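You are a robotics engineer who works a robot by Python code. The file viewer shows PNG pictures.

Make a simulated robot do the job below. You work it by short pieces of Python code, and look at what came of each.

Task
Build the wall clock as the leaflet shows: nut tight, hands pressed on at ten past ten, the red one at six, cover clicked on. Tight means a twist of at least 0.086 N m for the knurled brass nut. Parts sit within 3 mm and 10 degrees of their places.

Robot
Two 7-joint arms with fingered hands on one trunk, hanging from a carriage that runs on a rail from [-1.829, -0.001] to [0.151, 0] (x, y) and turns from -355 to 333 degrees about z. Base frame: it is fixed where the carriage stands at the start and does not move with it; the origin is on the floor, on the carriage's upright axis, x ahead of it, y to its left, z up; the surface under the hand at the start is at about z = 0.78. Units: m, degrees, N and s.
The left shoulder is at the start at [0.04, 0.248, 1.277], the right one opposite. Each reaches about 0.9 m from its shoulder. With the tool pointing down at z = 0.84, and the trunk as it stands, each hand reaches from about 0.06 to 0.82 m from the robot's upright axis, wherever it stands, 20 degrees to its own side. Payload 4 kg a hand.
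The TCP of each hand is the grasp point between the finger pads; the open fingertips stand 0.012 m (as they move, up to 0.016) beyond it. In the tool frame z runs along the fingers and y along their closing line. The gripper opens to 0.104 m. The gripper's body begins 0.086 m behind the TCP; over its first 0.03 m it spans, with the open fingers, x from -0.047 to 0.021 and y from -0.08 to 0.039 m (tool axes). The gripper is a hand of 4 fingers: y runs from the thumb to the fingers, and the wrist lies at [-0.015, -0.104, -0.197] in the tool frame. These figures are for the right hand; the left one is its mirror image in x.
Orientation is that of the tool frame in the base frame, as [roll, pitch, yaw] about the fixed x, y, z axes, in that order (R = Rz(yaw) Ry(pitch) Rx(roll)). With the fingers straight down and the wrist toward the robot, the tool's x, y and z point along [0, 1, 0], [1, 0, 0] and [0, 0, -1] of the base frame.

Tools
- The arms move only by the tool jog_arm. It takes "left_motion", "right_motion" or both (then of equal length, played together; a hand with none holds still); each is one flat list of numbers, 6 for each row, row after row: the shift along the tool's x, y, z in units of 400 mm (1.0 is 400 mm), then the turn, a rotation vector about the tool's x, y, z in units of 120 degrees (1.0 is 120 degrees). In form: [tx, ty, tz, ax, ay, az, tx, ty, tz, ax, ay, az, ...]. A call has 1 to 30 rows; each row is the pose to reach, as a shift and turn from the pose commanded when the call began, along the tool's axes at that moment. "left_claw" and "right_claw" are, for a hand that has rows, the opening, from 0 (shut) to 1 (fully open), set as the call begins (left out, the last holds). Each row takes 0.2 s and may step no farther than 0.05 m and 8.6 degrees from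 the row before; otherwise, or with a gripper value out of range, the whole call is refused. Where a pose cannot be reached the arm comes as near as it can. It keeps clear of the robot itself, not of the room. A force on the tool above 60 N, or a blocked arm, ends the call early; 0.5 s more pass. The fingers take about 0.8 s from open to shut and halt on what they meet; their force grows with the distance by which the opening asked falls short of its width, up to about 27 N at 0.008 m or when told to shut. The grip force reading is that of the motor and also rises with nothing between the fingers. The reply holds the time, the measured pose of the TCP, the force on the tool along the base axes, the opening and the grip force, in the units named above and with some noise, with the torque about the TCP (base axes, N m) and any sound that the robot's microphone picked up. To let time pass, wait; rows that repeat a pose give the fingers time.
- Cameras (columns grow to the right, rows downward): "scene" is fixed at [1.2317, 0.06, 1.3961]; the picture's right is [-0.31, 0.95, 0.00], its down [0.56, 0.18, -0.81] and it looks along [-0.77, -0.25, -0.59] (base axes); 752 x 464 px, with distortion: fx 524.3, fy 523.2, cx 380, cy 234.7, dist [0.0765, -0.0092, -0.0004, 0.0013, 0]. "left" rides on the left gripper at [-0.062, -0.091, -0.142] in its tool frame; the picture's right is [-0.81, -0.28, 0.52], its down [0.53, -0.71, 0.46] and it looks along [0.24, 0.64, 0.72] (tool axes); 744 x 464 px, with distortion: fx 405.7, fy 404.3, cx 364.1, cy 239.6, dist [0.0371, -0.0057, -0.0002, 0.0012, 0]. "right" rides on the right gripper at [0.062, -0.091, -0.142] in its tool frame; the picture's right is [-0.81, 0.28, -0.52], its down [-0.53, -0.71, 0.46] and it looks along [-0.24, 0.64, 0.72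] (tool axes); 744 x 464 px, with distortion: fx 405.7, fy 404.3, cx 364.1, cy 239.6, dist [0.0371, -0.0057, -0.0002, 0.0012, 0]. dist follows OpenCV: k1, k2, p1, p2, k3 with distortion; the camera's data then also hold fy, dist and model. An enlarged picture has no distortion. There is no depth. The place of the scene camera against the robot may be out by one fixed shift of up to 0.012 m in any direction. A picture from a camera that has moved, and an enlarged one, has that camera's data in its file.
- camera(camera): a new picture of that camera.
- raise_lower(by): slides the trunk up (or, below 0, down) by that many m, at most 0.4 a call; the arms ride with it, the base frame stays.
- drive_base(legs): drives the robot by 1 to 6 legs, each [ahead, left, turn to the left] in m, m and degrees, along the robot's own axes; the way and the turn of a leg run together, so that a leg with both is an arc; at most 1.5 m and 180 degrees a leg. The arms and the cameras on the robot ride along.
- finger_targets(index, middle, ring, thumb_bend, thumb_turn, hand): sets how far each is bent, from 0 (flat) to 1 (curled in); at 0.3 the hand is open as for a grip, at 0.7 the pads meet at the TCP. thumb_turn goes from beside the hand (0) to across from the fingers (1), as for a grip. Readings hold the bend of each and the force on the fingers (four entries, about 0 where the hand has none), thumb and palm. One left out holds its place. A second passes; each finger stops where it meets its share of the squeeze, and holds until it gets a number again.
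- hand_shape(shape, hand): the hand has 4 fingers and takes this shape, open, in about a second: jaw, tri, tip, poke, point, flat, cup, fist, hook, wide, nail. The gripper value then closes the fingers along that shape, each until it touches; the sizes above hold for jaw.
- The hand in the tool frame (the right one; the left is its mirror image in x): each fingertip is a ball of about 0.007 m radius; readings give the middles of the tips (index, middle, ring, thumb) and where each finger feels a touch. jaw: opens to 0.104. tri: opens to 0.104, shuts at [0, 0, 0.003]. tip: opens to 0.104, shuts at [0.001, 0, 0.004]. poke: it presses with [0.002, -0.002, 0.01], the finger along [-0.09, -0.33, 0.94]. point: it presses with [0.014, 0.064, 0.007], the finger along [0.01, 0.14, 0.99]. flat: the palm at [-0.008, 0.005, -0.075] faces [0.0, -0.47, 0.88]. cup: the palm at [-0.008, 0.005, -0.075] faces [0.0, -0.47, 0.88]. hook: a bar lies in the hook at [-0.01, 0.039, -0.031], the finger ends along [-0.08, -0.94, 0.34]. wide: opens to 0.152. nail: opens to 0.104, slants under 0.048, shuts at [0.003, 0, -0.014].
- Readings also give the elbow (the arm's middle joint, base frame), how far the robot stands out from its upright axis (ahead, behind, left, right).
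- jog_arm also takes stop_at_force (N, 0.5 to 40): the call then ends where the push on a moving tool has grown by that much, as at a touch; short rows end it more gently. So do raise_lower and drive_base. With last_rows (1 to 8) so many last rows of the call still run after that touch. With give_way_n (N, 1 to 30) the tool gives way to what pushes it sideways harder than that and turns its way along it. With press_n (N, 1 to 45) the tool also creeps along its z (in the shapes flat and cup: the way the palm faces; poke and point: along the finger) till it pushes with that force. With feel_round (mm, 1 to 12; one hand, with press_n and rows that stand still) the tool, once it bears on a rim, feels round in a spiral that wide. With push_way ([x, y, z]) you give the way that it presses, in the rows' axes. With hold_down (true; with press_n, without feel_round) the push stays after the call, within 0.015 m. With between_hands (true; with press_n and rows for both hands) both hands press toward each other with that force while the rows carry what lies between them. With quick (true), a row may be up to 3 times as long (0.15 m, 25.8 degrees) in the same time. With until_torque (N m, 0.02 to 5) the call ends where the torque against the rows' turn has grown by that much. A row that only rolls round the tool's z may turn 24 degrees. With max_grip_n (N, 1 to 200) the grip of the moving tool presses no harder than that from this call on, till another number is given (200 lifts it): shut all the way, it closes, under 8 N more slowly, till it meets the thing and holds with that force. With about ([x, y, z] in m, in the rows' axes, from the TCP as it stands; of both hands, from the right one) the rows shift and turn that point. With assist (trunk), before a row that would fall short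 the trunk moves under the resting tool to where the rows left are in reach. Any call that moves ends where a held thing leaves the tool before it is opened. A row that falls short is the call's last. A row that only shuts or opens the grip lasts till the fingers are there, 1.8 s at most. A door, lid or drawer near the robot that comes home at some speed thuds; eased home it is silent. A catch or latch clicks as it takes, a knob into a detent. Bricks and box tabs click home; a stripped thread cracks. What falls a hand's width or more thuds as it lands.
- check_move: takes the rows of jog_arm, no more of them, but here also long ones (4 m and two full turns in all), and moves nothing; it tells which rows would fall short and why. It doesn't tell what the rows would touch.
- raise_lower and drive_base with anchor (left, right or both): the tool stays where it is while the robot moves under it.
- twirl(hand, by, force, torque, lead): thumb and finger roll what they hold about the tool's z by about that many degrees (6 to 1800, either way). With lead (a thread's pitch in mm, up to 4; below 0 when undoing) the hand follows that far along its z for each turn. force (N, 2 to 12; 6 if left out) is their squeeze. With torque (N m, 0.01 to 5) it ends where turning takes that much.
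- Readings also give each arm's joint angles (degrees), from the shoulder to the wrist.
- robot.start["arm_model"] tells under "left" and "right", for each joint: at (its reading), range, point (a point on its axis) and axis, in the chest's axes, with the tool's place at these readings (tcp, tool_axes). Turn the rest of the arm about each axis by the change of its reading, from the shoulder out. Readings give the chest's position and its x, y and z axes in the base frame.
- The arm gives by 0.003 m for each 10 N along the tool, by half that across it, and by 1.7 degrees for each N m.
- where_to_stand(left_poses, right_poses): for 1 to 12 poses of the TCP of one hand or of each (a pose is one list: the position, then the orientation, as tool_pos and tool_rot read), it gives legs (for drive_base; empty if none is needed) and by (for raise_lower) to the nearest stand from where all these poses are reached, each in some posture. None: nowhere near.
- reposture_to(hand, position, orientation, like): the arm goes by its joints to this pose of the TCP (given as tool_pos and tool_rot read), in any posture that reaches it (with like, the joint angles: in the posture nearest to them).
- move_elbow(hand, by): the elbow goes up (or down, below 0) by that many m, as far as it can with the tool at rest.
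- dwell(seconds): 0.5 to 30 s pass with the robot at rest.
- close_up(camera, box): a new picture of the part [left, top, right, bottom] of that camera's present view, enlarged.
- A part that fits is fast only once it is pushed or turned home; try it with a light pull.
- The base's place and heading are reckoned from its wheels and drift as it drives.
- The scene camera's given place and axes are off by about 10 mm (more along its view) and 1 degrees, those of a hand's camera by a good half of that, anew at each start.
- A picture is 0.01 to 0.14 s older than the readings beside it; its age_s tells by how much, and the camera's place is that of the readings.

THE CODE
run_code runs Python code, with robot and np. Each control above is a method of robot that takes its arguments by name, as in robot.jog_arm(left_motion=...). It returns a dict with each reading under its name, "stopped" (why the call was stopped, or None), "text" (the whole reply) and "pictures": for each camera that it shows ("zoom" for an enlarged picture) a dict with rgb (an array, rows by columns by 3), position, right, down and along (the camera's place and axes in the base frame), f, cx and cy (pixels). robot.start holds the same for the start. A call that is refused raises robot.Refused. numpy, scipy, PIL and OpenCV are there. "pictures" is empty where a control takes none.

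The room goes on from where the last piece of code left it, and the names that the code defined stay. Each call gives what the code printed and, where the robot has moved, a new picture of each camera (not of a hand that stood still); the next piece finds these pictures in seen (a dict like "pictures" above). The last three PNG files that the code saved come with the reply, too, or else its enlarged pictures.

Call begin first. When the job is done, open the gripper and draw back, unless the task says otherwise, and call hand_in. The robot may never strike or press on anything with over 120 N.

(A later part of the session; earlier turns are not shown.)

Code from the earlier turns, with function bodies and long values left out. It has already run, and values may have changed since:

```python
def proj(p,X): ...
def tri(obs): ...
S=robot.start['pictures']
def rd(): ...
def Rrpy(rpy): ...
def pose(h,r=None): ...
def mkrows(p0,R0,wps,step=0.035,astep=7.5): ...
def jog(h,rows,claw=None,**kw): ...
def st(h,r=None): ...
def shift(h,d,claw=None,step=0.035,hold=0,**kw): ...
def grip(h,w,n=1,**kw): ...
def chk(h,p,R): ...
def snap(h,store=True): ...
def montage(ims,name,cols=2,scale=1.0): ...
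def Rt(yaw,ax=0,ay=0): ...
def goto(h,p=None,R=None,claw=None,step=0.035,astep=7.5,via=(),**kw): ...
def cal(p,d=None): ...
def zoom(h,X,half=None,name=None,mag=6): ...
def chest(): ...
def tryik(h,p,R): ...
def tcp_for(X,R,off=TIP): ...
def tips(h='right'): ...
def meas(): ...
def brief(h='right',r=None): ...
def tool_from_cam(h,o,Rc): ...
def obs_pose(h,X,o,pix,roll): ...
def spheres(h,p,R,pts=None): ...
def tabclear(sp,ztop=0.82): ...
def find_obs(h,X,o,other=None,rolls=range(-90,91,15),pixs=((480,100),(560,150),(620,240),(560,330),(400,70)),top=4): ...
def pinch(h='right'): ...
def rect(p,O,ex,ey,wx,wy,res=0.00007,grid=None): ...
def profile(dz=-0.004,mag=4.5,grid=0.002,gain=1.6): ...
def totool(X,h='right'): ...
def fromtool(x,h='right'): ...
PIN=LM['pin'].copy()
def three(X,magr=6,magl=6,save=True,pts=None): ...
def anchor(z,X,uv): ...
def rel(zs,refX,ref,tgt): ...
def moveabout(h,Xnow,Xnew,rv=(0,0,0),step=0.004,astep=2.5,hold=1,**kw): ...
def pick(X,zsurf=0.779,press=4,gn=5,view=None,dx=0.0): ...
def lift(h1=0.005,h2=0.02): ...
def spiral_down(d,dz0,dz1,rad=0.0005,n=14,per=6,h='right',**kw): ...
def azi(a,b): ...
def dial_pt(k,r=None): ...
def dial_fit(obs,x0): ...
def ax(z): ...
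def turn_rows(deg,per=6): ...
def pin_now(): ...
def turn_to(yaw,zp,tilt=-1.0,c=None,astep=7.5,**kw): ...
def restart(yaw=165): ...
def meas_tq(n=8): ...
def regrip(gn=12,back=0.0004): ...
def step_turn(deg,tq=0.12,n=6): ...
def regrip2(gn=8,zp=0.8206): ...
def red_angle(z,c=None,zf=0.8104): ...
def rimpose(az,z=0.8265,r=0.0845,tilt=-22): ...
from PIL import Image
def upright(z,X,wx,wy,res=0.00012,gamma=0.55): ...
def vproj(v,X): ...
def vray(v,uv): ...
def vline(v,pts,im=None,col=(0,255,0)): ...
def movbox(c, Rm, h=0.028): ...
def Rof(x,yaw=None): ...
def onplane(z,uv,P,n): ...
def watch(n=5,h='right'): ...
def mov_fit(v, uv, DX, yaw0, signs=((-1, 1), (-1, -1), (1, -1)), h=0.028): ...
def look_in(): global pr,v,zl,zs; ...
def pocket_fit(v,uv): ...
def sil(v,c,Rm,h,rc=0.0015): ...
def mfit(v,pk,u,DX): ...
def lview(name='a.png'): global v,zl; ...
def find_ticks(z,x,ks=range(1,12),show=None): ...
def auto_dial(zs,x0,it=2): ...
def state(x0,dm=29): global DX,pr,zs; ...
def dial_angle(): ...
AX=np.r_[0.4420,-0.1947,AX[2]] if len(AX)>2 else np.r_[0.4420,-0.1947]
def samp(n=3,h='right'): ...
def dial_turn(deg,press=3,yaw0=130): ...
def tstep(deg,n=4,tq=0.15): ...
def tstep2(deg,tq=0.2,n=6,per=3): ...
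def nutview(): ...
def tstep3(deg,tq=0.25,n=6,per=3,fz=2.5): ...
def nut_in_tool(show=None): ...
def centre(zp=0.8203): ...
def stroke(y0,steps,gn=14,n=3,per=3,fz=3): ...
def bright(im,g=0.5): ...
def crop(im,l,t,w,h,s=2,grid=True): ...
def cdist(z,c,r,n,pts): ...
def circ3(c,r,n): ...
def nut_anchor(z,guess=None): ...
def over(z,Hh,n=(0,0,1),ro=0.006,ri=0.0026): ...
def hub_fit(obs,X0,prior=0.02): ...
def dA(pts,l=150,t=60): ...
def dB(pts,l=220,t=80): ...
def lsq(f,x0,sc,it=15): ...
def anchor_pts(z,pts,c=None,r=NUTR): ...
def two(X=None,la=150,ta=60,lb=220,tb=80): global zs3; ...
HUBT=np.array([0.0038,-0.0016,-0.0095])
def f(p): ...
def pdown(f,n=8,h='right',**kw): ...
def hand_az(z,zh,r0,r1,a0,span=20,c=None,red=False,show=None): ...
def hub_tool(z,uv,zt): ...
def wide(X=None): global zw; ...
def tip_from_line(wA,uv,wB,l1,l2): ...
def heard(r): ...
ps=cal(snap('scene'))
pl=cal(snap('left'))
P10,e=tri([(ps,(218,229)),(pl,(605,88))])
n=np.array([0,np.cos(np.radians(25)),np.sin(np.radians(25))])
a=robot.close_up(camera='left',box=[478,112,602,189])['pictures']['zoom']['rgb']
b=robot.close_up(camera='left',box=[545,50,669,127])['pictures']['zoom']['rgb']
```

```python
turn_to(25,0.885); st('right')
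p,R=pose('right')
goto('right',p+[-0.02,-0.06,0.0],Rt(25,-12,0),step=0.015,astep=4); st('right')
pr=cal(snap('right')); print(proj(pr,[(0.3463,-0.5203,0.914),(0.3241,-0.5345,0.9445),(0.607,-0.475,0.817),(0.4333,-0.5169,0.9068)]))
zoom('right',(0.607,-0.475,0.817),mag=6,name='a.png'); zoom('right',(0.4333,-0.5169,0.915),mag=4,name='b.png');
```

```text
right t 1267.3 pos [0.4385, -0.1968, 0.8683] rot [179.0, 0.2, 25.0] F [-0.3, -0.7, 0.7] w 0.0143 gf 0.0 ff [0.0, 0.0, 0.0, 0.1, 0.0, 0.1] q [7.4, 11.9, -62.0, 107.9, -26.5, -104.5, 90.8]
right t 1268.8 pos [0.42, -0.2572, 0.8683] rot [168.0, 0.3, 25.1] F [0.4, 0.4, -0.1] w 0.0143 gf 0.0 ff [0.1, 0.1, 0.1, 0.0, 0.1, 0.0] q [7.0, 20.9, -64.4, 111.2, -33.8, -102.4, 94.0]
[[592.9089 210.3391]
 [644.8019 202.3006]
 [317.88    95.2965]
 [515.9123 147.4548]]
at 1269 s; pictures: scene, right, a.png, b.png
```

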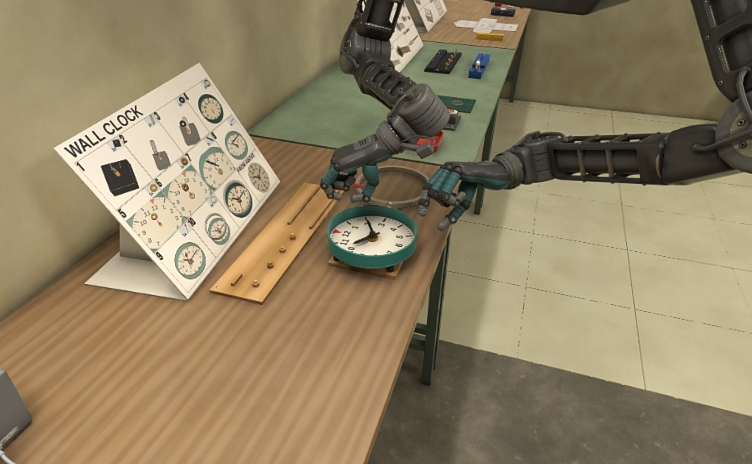

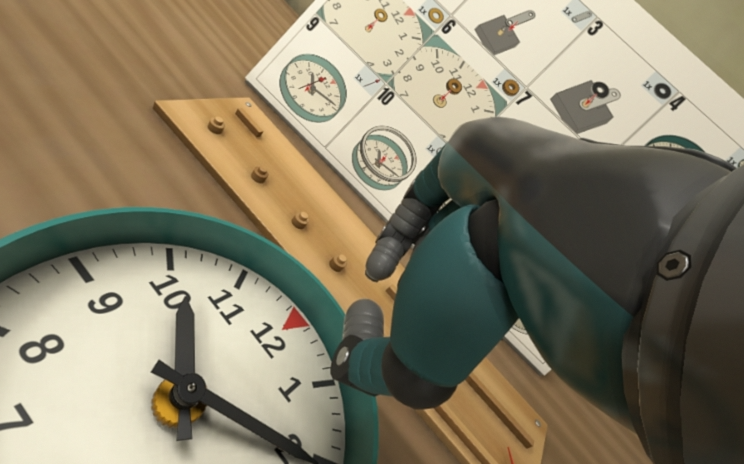

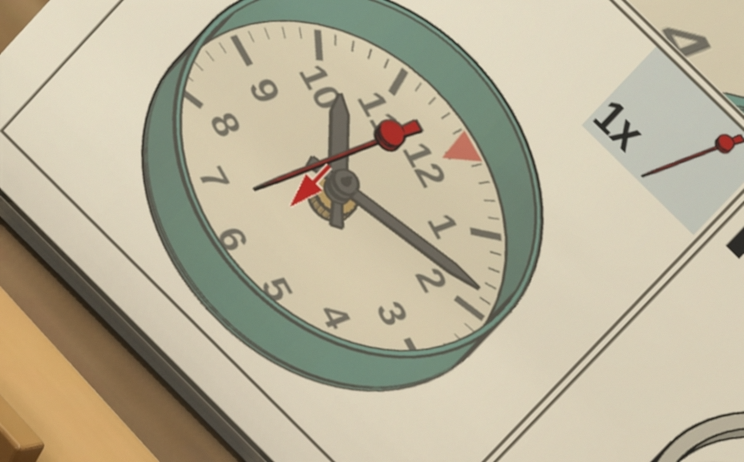

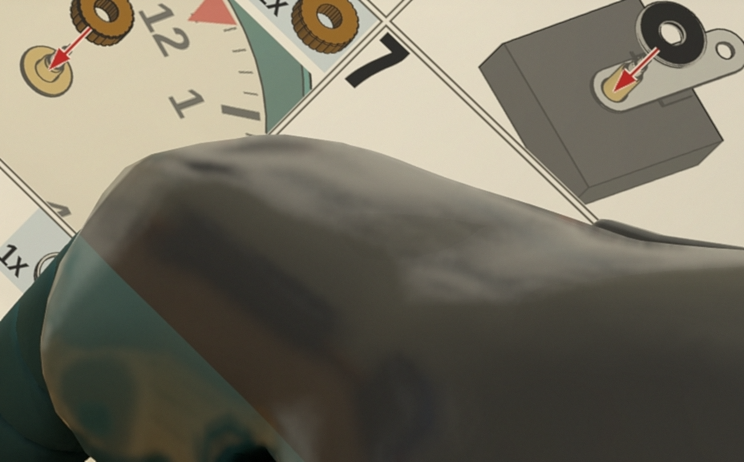

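```python
z9=zoom('right',(0.607,-0.475,0.817),mag=6)
Image.fromarray(crop(bright(z9['rgb'],0.8),270,110,160,140,s=6,grid=False)).save('a.png')
p,R=pose('right')
for d,yaw,tl in (((-0.12,-0.05,0.03),20,-12),((-0.08,-0.06,0.03),5,-12),((-0.14,-0.06,0.06),25,-10),((-0.10,-0.06,0.06),10,-20)):
    R2=Rt(yaw,tl,0); base=dict(S['right']); base['hand']='right'; base['tp'],base['tR']=p+d,R2; c=cal(base)
    print(d,yaw,np.round(c['position'],3),np.round(proj(c,[(0.3463,-0.5203,0.914),(0.3241,-0.5345,0.9445),(0.4333,-0.5169,0.9068)])).tolist()); chk('right',p+d,R2)
```

```text
(-0.12, -0.05, 0.03) 20 [ 0.312 -0.167  1.023] [[441.0, 132.0], [489.0, 120.0], [364.0, 70.0]]
every row is in reach
right fingertips at the last pose, as now bent (base frame): [[0.306, -0.316, 0.914], [0.288, -0.296, 0.944], [0.27, -0.297, 0.952], [0.297, -0.289, 0.91]]
(-0.08, -0.06, 0.03) 5 [ 0.387 -0.185  1.023] [[425.0, 125.0], [471.0, 108.0], [334.0, 65.0]]
every row is in reach
right fingertips at the last pose, as now bent (base frame): [[0.344, -0.327, 0.914], [0.33, -0.303, 0.944], [0.313, -0.3, 0.952], [0.341, -0.298, 0.91]]
(-0.14, -0.06, 0.06) 25 [ 0.281 -0.181  1.058] [[421.0, 150.0], [468.0, 141.0], [351.0, 88.0]]
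every row is in reach
right fingertips at the last pose, as now bent (base frame): [[0.287, -0.325, 0.944], [0.267, -0.309, 0.974], [0.25, -0.312, 0.982], [0.275, -0.299, 0.941]]
(-0.1, -0.06, 0.06) 10 [ 0.353 -0.165  1.034] [[381.0, 174.0], [423.0, 160.0], [299.0, 120.0]]
every row is in reach
right fingertips at the last pose, as now bent (base frame): [[0.324, -0.324, 0.946], [0.308, -0.298, 0.971], [0.29, -0.295, 0.979], [0.319, -0.297, 0.938]]
at 1269 s; pictures: scene, a.png
```

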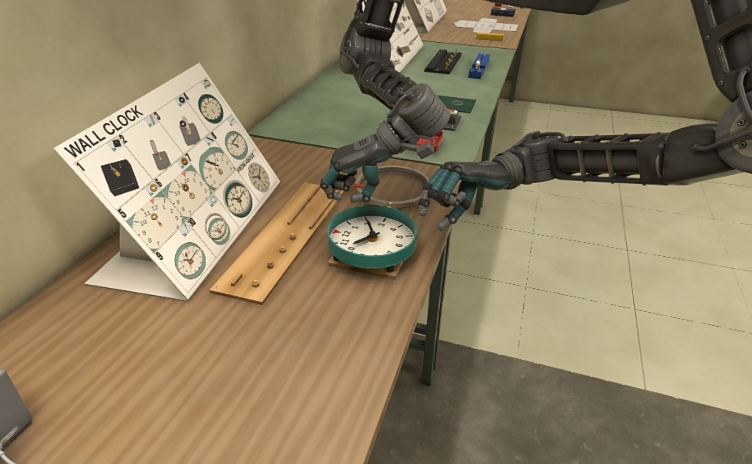

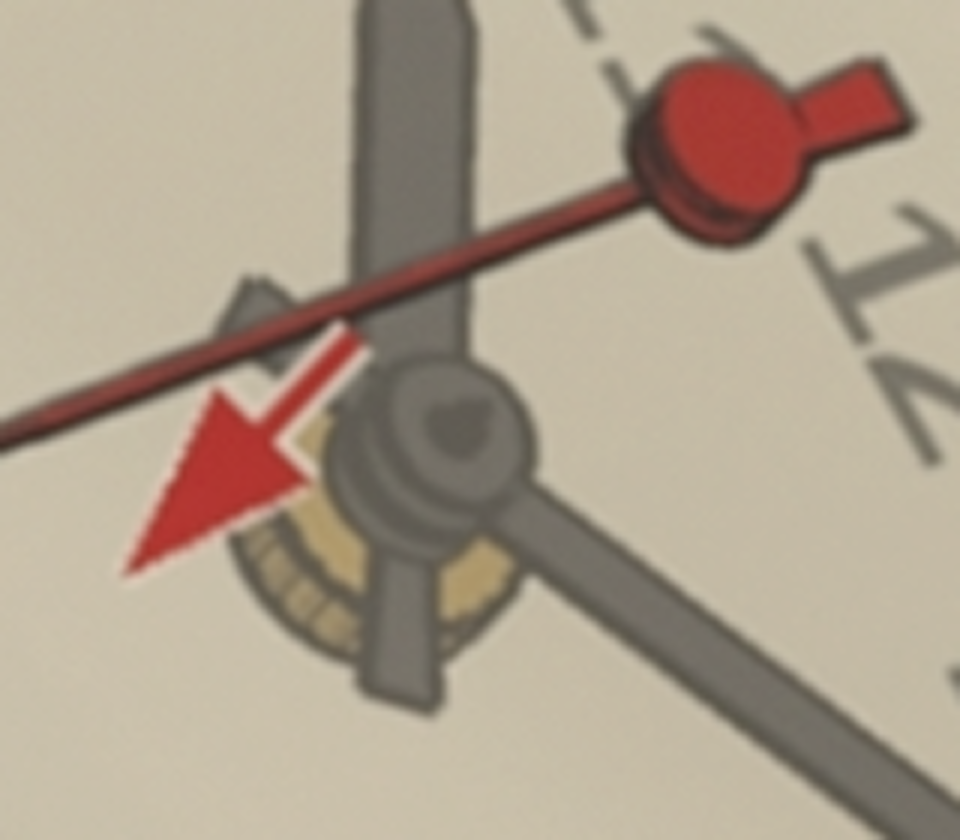

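```python
p,R=pose('right')
goto('right',tcp_for(np.r_[AX[:2],0.885],Rt(25,-1,0)),Rt(25,-1,0),step=0.015,astep=4)
turn_to(209,0.87); st('right')
p,R=pose('right')
zw=three(PIN+[-0.03,-0.017,-0.008],magr=2.5,magl=2.5,save=False); montage([zw[0]['rgb'],zw[1]['rgb']],'c.png'); two()
```

```text
right t 1275.6 pos [0.4444, -0.1943, 0.855] rot [178.7, 0.2, -150.8] F [0.6, 0.4, 0.4] w 0.0143 gf 0.0 ff [0.0, 0.1, 0.1, 0.0, 0.0, 0.0] q [58.4, 24.3, -95.5, 84.6, 102.4, -69.6, -96.9]
at 1276 s; pictures: scene, right, c.png, a.png, b.png
```

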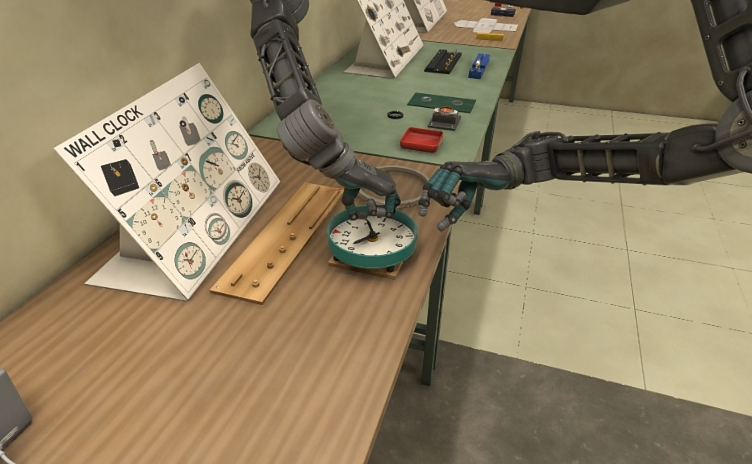

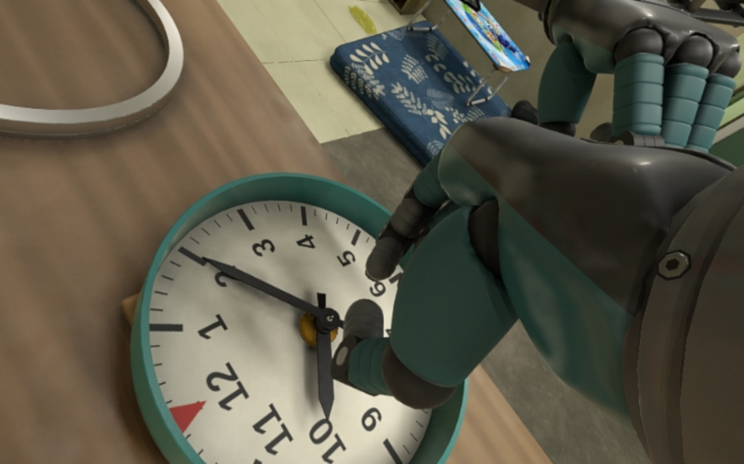

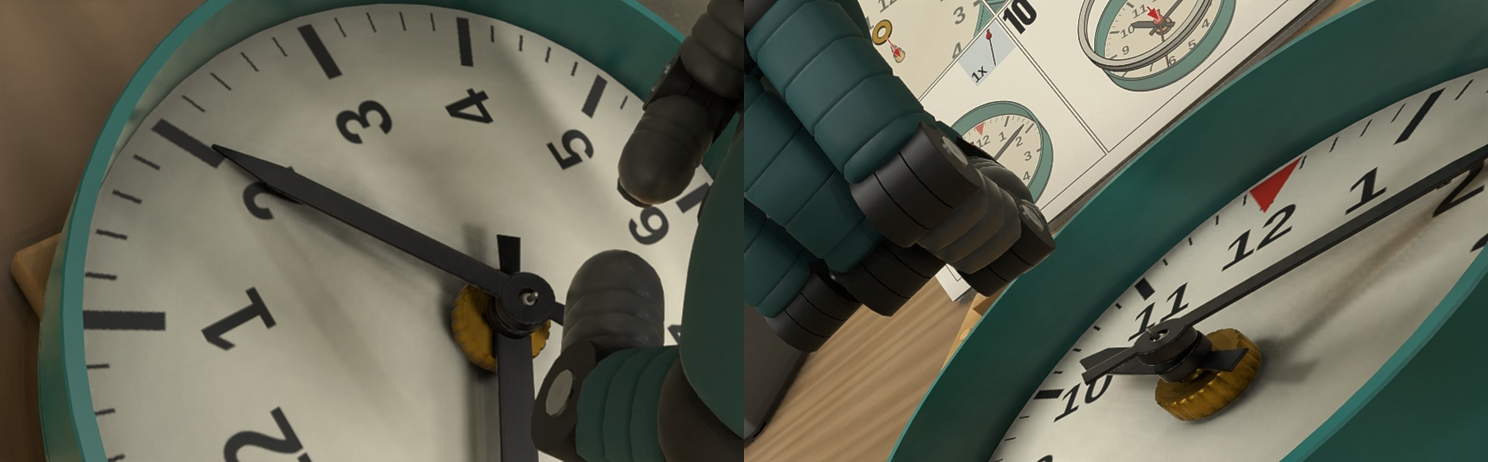

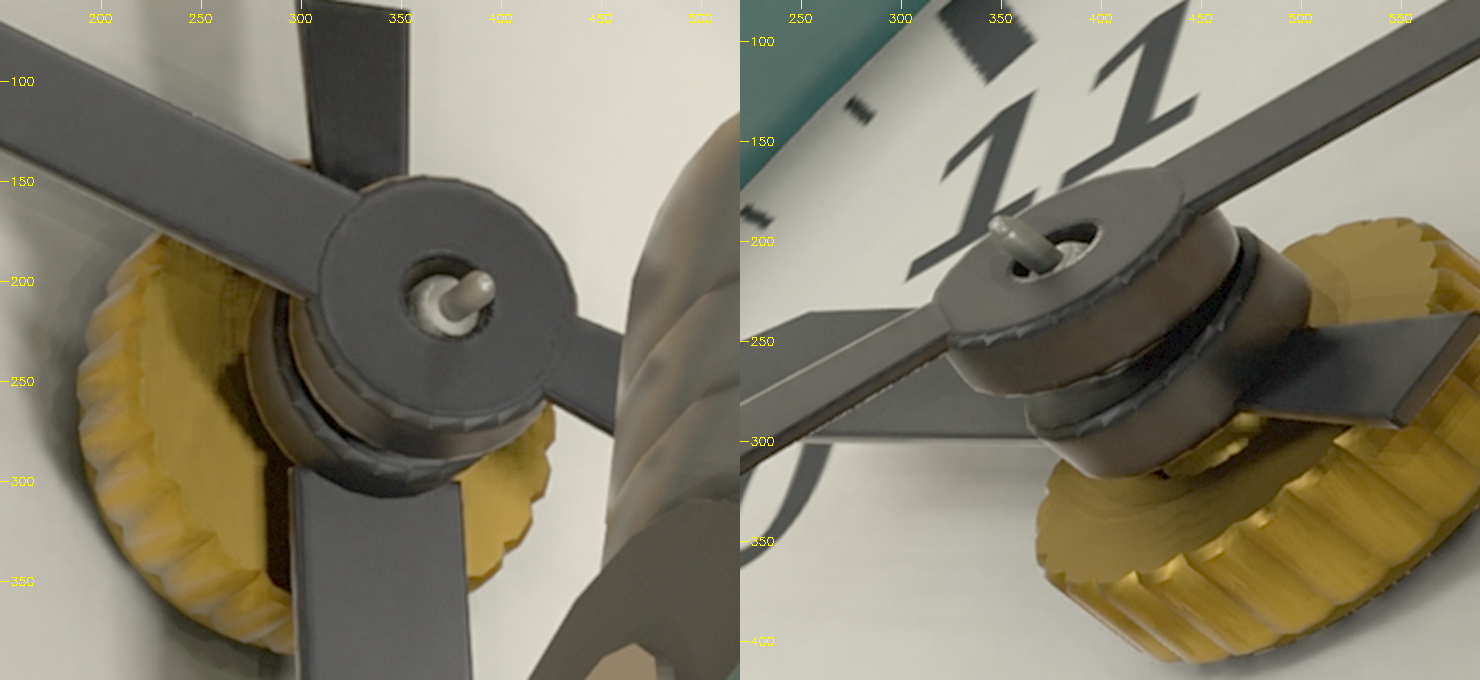

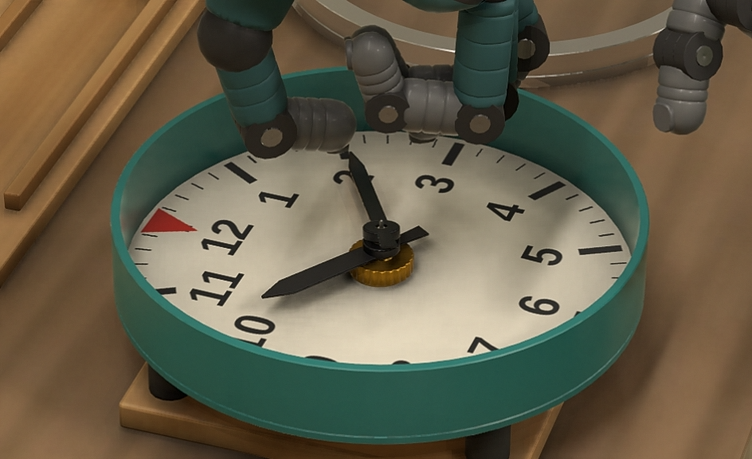

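```python
import time, inspect
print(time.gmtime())
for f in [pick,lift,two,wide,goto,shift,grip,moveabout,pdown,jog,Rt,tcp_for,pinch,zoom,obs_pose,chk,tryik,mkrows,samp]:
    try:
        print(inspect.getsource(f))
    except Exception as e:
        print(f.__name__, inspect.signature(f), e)
st()
two()
```

```text
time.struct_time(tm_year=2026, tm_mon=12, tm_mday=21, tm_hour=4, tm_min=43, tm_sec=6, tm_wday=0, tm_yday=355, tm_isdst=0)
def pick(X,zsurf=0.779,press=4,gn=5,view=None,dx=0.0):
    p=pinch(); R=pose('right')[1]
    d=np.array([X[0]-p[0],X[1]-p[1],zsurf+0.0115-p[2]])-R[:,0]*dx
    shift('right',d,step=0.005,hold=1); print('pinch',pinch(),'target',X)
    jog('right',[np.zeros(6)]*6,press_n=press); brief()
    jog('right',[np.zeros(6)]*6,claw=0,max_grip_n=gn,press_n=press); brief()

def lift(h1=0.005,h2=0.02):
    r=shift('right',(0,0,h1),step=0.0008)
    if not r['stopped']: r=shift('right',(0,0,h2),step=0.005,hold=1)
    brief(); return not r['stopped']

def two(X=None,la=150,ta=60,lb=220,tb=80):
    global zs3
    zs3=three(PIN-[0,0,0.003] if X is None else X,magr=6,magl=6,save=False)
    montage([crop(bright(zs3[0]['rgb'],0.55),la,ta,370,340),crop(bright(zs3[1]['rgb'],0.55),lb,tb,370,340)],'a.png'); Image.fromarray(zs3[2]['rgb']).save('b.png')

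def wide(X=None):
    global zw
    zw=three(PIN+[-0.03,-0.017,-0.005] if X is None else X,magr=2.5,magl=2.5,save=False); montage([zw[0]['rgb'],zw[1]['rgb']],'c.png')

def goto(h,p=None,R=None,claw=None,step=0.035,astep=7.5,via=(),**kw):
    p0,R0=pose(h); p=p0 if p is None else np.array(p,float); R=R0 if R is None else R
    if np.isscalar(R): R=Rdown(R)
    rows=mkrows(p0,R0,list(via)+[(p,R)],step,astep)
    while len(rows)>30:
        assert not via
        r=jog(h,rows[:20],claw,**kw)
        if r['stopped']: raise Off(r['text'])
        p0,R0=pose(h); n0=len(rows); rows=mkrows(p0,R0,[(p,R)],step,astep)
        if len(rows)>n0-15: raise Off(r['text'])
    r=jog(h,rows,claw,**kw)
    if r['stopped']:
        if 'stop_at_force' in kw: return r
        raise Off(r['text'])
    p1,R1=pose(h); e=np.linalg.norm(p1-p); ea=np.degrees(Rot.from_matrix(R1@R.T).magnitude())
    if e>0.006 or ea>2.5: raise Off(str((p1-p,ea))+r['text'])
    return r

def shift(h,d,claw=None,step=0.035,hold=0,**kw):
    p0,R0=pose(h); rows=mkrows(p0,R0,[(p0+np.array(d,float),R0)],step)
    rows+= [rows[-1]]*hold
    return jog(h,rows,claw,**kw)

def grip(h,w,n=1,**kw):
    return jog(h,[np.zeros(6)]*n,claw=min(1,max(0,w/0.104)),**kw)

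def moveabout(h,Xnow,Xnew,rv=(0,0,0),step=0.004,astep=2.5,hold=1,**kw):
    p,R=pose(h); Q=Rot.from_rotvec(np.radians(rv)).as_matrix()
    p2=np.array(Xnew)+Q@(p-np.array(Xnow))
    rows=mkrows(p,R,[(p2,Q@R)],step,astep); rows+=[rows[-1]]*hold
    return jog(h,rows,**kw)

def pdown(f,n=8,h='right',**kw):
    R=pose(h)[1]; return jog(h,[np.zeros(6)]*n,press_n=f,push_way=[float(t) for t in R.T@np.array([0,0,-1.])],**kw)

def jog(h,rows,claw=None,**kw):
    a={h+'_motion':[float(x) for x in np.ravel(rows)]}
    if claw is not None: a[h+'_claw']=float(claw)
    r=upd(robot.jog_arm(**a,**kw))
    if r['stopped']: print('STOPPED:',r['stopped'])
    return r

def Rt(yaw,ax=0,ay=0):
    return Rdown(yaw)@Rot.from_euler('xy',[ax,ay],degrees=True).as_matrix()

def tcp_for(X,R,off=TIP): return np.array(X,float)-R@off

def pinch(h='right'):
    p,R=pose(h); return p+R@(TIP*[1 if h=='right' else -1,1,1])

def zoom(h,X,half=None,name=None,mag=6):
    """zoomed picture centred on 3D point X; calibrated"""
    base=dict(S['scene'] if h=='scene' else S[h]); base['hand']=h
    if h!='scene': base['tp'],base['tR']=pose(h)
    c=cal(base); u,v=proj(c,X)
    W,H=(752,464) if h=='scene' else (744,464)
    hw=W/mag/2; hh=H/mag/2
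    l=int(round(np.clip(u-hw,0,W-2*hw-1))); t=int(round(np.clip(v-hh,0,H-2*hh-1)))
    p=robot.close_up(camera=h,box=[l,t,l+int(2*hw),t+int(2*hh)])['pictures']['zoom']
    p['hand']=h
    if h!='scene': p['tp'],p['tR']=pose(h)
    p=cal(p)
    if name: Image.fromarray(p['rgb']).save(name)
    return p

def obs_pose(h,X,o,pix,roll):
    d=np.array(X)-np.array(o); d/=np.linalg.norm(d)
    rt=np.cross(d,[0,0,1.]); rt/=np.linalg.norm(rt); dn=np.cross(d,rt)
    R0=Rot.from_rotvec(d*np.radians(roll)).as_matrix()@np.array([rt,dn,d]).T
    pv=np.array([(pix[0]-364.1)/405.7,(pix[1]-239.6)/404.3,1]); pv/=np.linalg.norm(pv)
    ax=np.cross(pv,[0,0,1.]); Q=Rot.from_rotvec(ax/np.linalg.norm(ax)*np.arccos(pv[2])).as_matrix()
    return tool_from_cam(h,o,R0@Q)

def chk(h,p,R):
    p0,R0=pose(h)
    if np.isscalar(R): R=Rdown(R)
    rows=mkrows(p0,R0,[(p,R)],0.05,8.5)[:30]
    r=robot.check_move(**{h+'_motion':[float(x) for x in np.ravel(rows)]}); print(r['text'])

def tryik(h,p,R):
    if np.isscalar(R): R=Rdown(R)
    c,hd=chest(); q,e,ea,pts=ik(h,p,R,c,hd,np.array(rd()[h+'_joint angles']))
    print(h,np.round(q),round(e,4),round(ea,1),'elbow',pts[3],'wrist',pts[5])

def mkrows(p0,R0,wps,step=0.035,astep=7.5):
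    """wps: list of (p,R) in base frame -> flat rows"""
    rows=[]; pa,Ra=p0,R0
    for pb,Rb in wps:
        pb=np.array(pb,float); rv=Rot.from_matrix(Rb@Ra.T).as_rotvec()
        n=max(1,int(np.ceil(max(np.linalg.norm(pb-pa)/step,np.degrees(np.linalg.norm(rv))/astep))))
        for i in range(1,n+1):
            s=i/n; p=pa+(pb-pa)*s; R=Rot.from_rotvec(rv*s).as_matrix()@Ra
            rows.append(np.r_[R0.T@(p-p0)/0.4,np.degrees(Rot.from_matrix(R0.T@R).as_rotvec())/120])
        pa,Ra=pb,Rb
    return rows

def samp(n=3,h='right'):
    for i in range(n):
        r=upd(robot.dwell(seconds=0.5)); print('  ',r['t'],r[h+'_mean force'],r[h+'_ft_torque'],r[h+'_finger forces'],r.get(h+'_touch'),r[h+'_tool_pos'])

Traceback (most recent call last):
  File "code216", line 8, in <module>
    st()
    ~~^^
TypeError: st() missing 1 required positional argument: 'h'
at 1276 s; pictures: none, as the robot has not moved
```

```python
st('right'); st('left')
two(); wide()
```

```text
right t 1275.6 pos [0.4444, -0.1943, 0.855] rot [178.7, 0.2, -150.8] F [0.6, 0.4, 0.4] w 0.0143 gf 0.0 ff [0.0, 0.1, 0.1, 0.0, 0.0, 0.0] q [58.4, 24.3, -95.5, 84.6, 102.4, -69.6, -96.9]
left t 1275.6 pos [0.4707, -0.0768, 0.9057] rot [134.9, -18.8, 42.1] F [-0.3, 0.4, -0.2] w 0.0291 gf 0.1 ff [0.0, 0.0, 0.0, 0.1, 0.0, 0.0] q [31.4, 46.7, -112.1, 119.5, -69.8, -81.3, 92.8]
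at 1276 s; pictures: a.png, b.png, c.png
```

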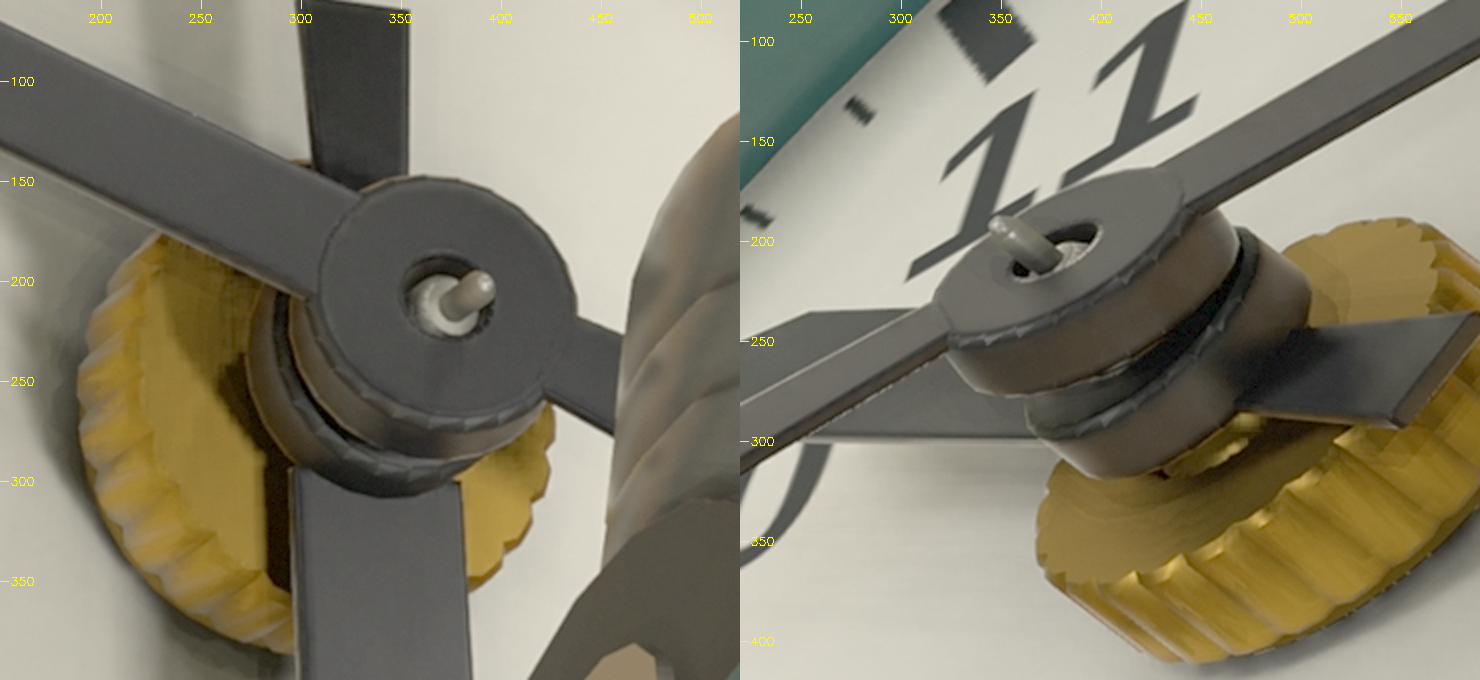

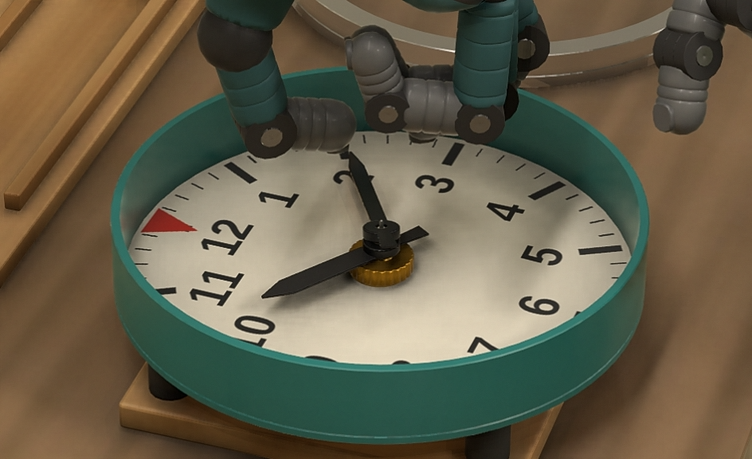

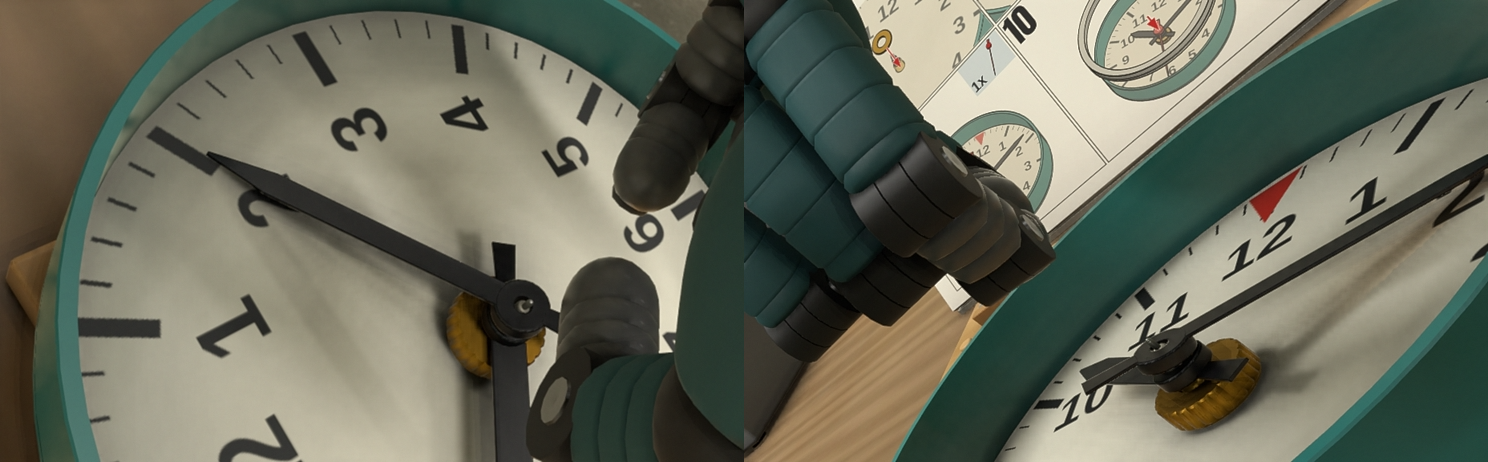

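```python
Rg=Rrpy([176.6,7.6,-164.1]); pg=np.array([0.447,-0.1904,0.8196])
HT=np.r_[PIN[:2],0.8263]
off=(HT-pg)@Rg; print('hub top in tool at last good regrip',off, 'HUBT',HUBT)
print(tips('right'), rd()['right_fingertips'])
e=np.array([np.cos(np.radians(-20)),np.sin(np.radians(-20)),0]); W=PIN+0.0855*e
HC=np.array([0.0045,-0.0015,-0.006])
for name,X,R in [('grip',HT,Rt(209,-1.5,-9)),('wall0',np.r_[(W+0.06*e)[:2],0.868],Rt(160,-1.5,-42)),('wall1',np.r_[(W-0.01*e)[:2],0.89],Rt(160,-1.5,-40)),
                 ('wall2',np.r_[(W-0.03*e)[:2],0.88],Rt(160,-1.5,-40)),('lay',(0.60,-0.235,0.835),Rt(90,-1.5,-55)),('lay2',(0.60,-0.21,0.80),Rt(90,-1.5,-45)),('lay3',(0.60,-0.22,0.835),Rt(120,-1.5,-55))]:
    print(name); tryik('right',tcp_for(X,R,HC),R)
print(robot.start['arm_model']['right'])
```

```text
hub top in tool at last good regrip [ 0.0049 -0.0027 -0.0076] HUBT [ 0.0038 -0.0016 -0.0095]
[[ 0.4349 -0.1836  0.8686]
 [ 0.4537 -0.195   0.9021]
 [ 0.4705 -0.1896  0.911 ]
 [ 0.4492 -0.2097  0.8699]] [[0.003, 0.0143, -0.0133], [-0.0079, -0.0041, -0.0472], [-0.0253, -0.0074, -0.0561], [0.0033, -0.0154, -0.0153]]
grip
right [  53.   27.  -94.   84.  101.  -62. -106.] 0.0 0.0 elbow [ 0.2114 -0.4586  1.1653] wrist [ 0.4855 -0.2944  1.0156]
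wall0
right [ 38.  34. -77.  94.  44. -22. -53.] 0.0 0.0 elbow [ 0.1373 -0.4617  1.1264] wrist [ 0.437  -0.308   1.0211]
wall1
right [ 34.  42. -77. 110.  30. -27. -38.] 0.0 0.0 elbow [ 0.0945 -0.4795  1.1343] wrist [ 0.3763 -0.2859  1.0469]
wall2
right [ 28.  42. -74. 111.  28. -27. -40.] 0.0 0.0 elbow [ 0.0747 -0.4715  1.1232] wrist [ 0.3575 -0.2791  1.0369]
lay
right [ 31.  -1. -80.  66. -33. -79.  35.] 0.0 0.0 elbow [ 0.2251 -0.2919  1.0737] wrist [ 0.4921 -0.0917  0.9591]
lay2
right [ 35.  -1. -87.  63. -21. -75.  45.] 0.0 0.0 elbow [ 0.2413 -0.2966  1.0853] wrist [ 0.4921 -0.0904  0.9471]
lay3
right [ 19.  12. -68.  83. -41. -49.  13.] 0.0 0.0 elbow [ 0.1421 -0.3265  1.0465] wrist [ 0.4349 -0.1499  0.9591]
{'at': [-18.45, 33.98, 46.98, 139.71, 55.81, -98.34, 1.99], 'range': [[-66.0, 170.0], [-23.0, 147.0], [-147.0, 147.0], [2.0, 144.0], [-164.0, 164.0], [-115.0, 115.0], [-172.0, 172.0]], 'point': [[0.04, -0.1765, 0.0], [0.04, -0.2483, 0.0], [0.0144, -0.3027, -0.0765], [-0.0213, -0.4483, -0.2499], [0.0707, -0.4697, -0.1816], [0.2386, -0.4615, -0.0116], [0.2717, -0.4615, -0.0555]], 'axis': [[0.0, -1.0, 0.0], [-0.9486, 0.0, 0.3165], [-0.2625, -0.5589, -0.7866], [-0.5728, -0.5658, 0.5931], [0.7024, 0.0343, 0.711], [0.0276, -0.9994, 0.0209], [0.6019, -0.0001, -0.7986]], 'slides': [False, False, False, False, False, False, False], 'tcp': [0.3431, -0.4466, -0.2089], 'tool_axes': [[0.0, 1.0, -0.0001], [1.0, 0.0, 0.0001], [0.0001, -0.0001, -1.0]]}
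at 1276 s; pictures: none, as the robot has not moved
```

```python
R=Rt(209,-1.5,-9); offg=np.array([0.004,-0.0015,-0.0078])
goto('right',tcp_for(HT+[0,0,0.012],R,offg),R,claw=0.018/0.104,step=0.006,astep=3)
p,_=pose('right'); 
r=jog('right',mkrows(*pose('right'),[(tcp_for(HT+[0,0,0.005],R,offg),R)]*2,0.003,3)); brief()
print(totool(HT))
two()
```

```text
t 1278.1 tool_pos:[0.4452, -0.1926, 0.8245] | tool_rot:[178.6, 8.8, -150.6] | contact_force:[0.2, -0.9, -0.1] | grip_width:0.017 | finger_force:0.0 | finger forces:[0.0, 0.1, 0.0, 0.1, 0.0, 0.0] | tips [0.004, 0.0159, -0.0133] [0.0029, -0.0176, -0.0148]
[ 0.0035 -0.0006 -0.0024]
at 1278 s; pictures: scene, right, a.png, b.png
```

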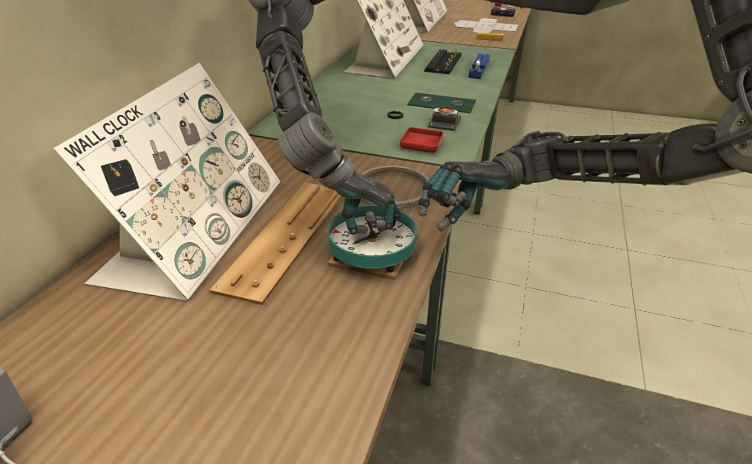

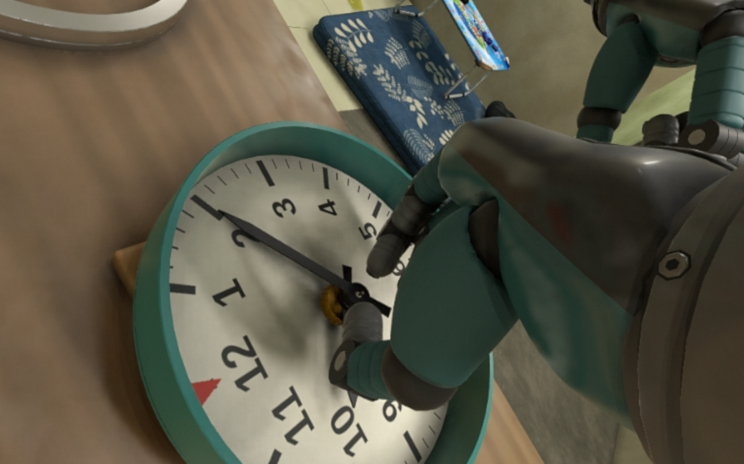

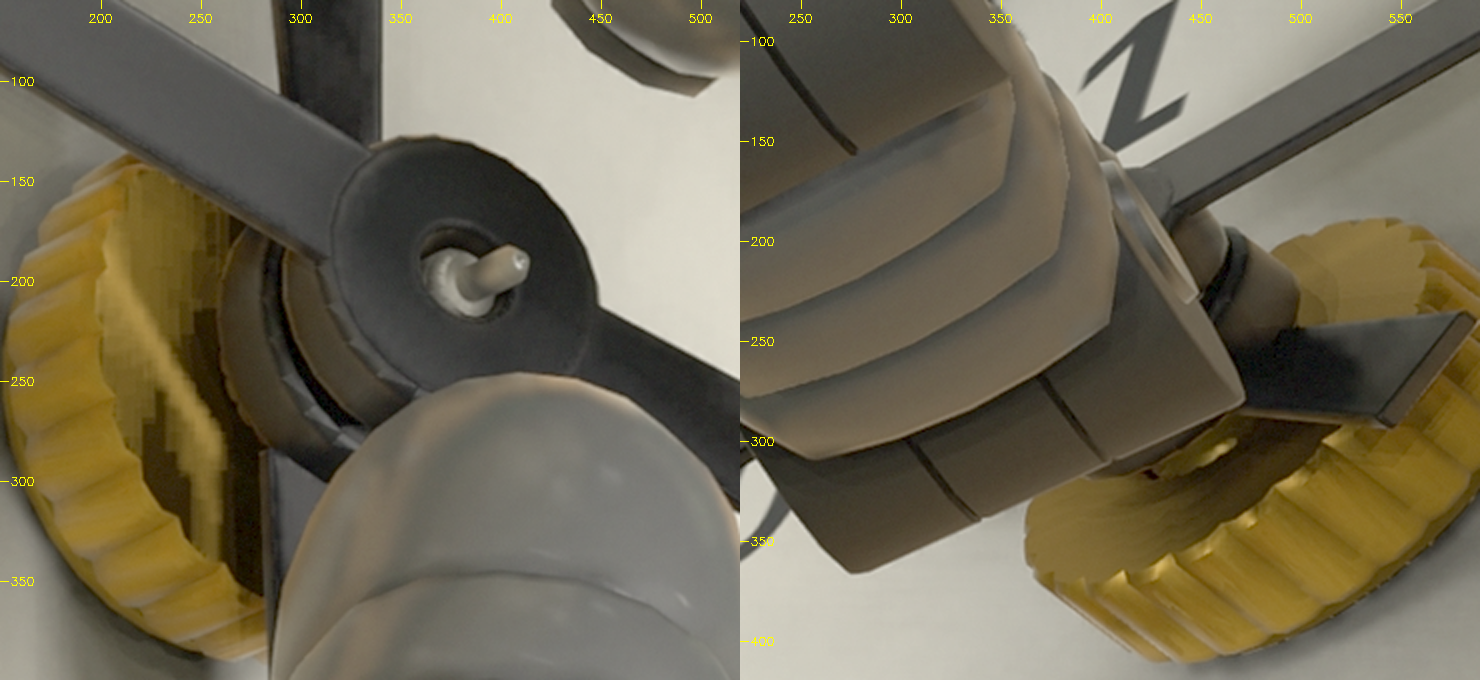

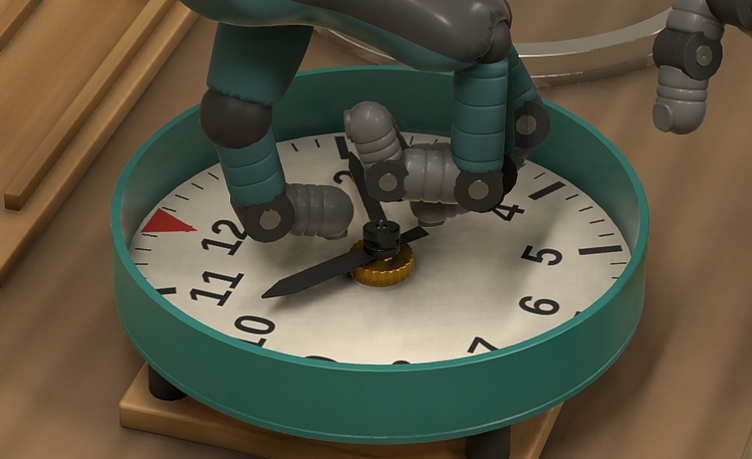

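```python
r=jog('right',mkrows(*pose('right'),[(tcp_for(HT,R,offg),R)]*3,0.0015,3),stop_at_force=3); brief(); print(totool(HT))
r=grip('right',0,n=4,max_grip_n=6); brief()
two()
```

```text
t 1279.5 tool_pos:[0.4465, -0.1896, 0.8197] | tool_rot:[178.7, 8.8, -151.2] | contact_force:[-0.1, -0.7, 0.6] | mean force:[0.5, 0.37, 0.02] | grip_width:0.017 | finger_force:0.1 | finger forces:[0.1, 0.0, 0.0, 0.0, 0.0, 0.1] | tips [0.004, 0.0159, -0.0133] [0.0029, -0.0176, -0.0148]
[ 0.0053 -0.0025 -0.0076]
t 1281.3 tool_pos:[0.4464, -0.1895, 0.8198] | tool_rot:[178.7, 8.8, -151.2] | contact_force:[-0.8, 0.1, -0.3] | mean force:[0.0, 0.31, 0.33] | grip_width:0.0043 | finger_force:2.6 | finger forces:[3.1, 0.1, 0.0, 0.0, 2.3, 0.0] | touch:[[0.0061, 0.0032, -0.0068], None, None, [0.0074, -0.0078, -0.0082]] | tips [0.0041, 0.0083, -0.0135] [0.0023, -0.0134, -0.0151]
at 1281 s; pictures: scene, right, a.png, b.png
```

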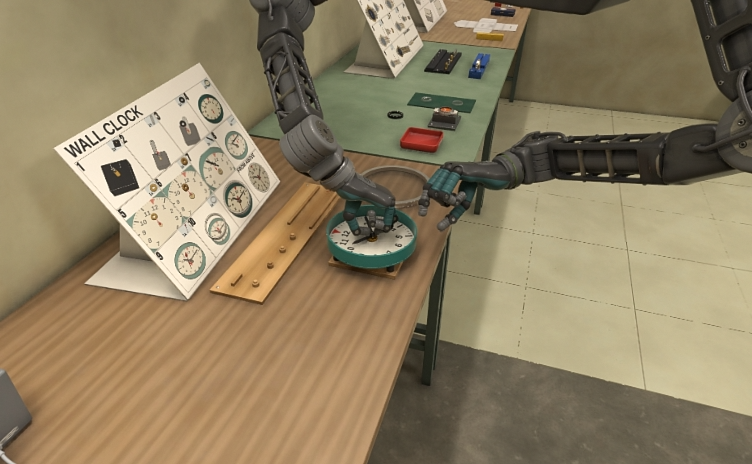

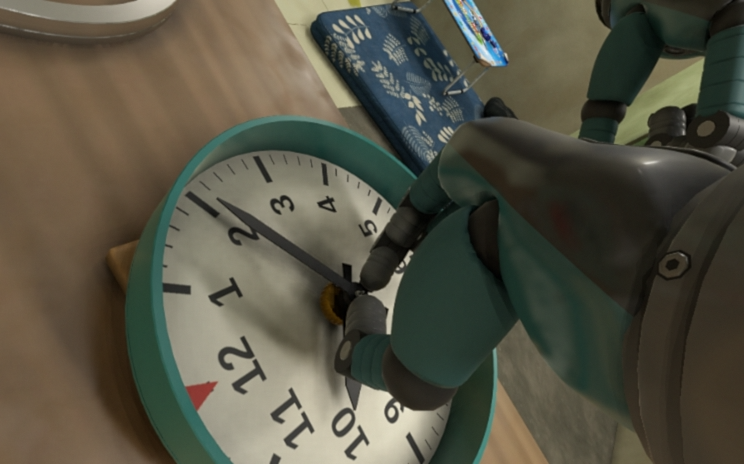

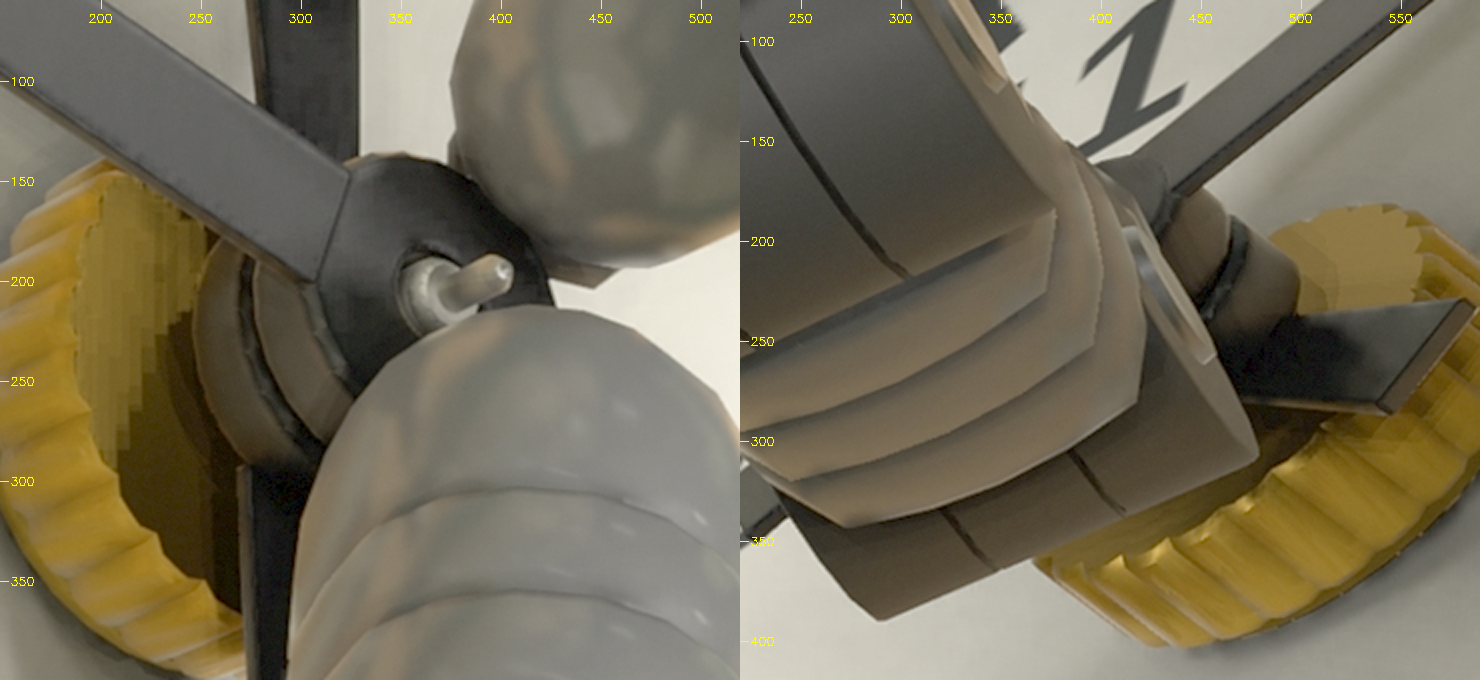

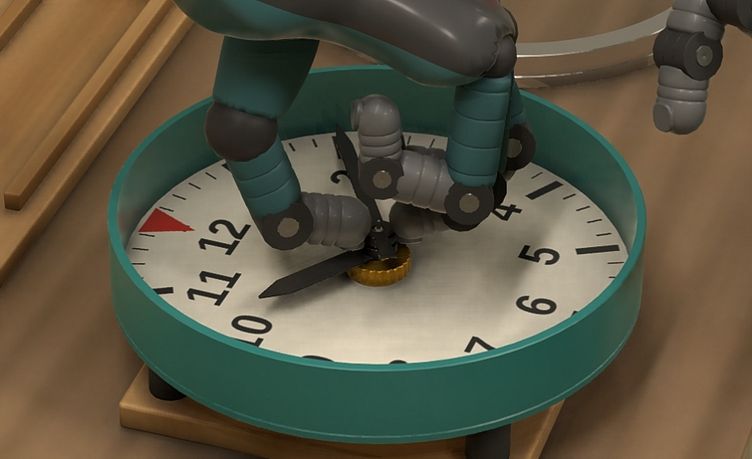

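```python
r=grip('right',0.017,n=3); brief()
p,R=pose('right')
r=shift('right',R@np.array([0.003,-0.001,-0.0005]),step=0.001,hold=2); brief()
two()
```

```text
t 1282.7 tool_pos:[0.4465, -0.1898, 0.8197] | tool_rot:[178.7, 8.8, -151.2] | contact_force:[-0.3, -0.4, -0.4] | mean force:[-0.18, 0.31, 0.1] | grip_width:0.0166 | finger_force:0.1 | finger forces:[0.0, 0.1, 0.1, 0.1, 0.0, 0.0] | tips [0.0028, 0.0156, -0.0126] [0.0021, -0.0166, -0.0157]
t 1284.0 tool_pos:[0.4437, -0.1917, 0.8204] | tool_rot:[178.7, 8.8, -151.2] | contact_force:[-0.6, -0.7, 0.5] | mean force:[0.05, -0.07, 0.08] | grip_width:0.0165 | finger_force:0.1 | finger forces:[0.1, 0.1, 0.0, 0.1, 0.0, 0.0] | tips [0.0028, 0.0156, -0.0126] [0.0019, -0.0161, -0.0146]
at 1284 s; pictures: scene, right, a.png, b.png
```

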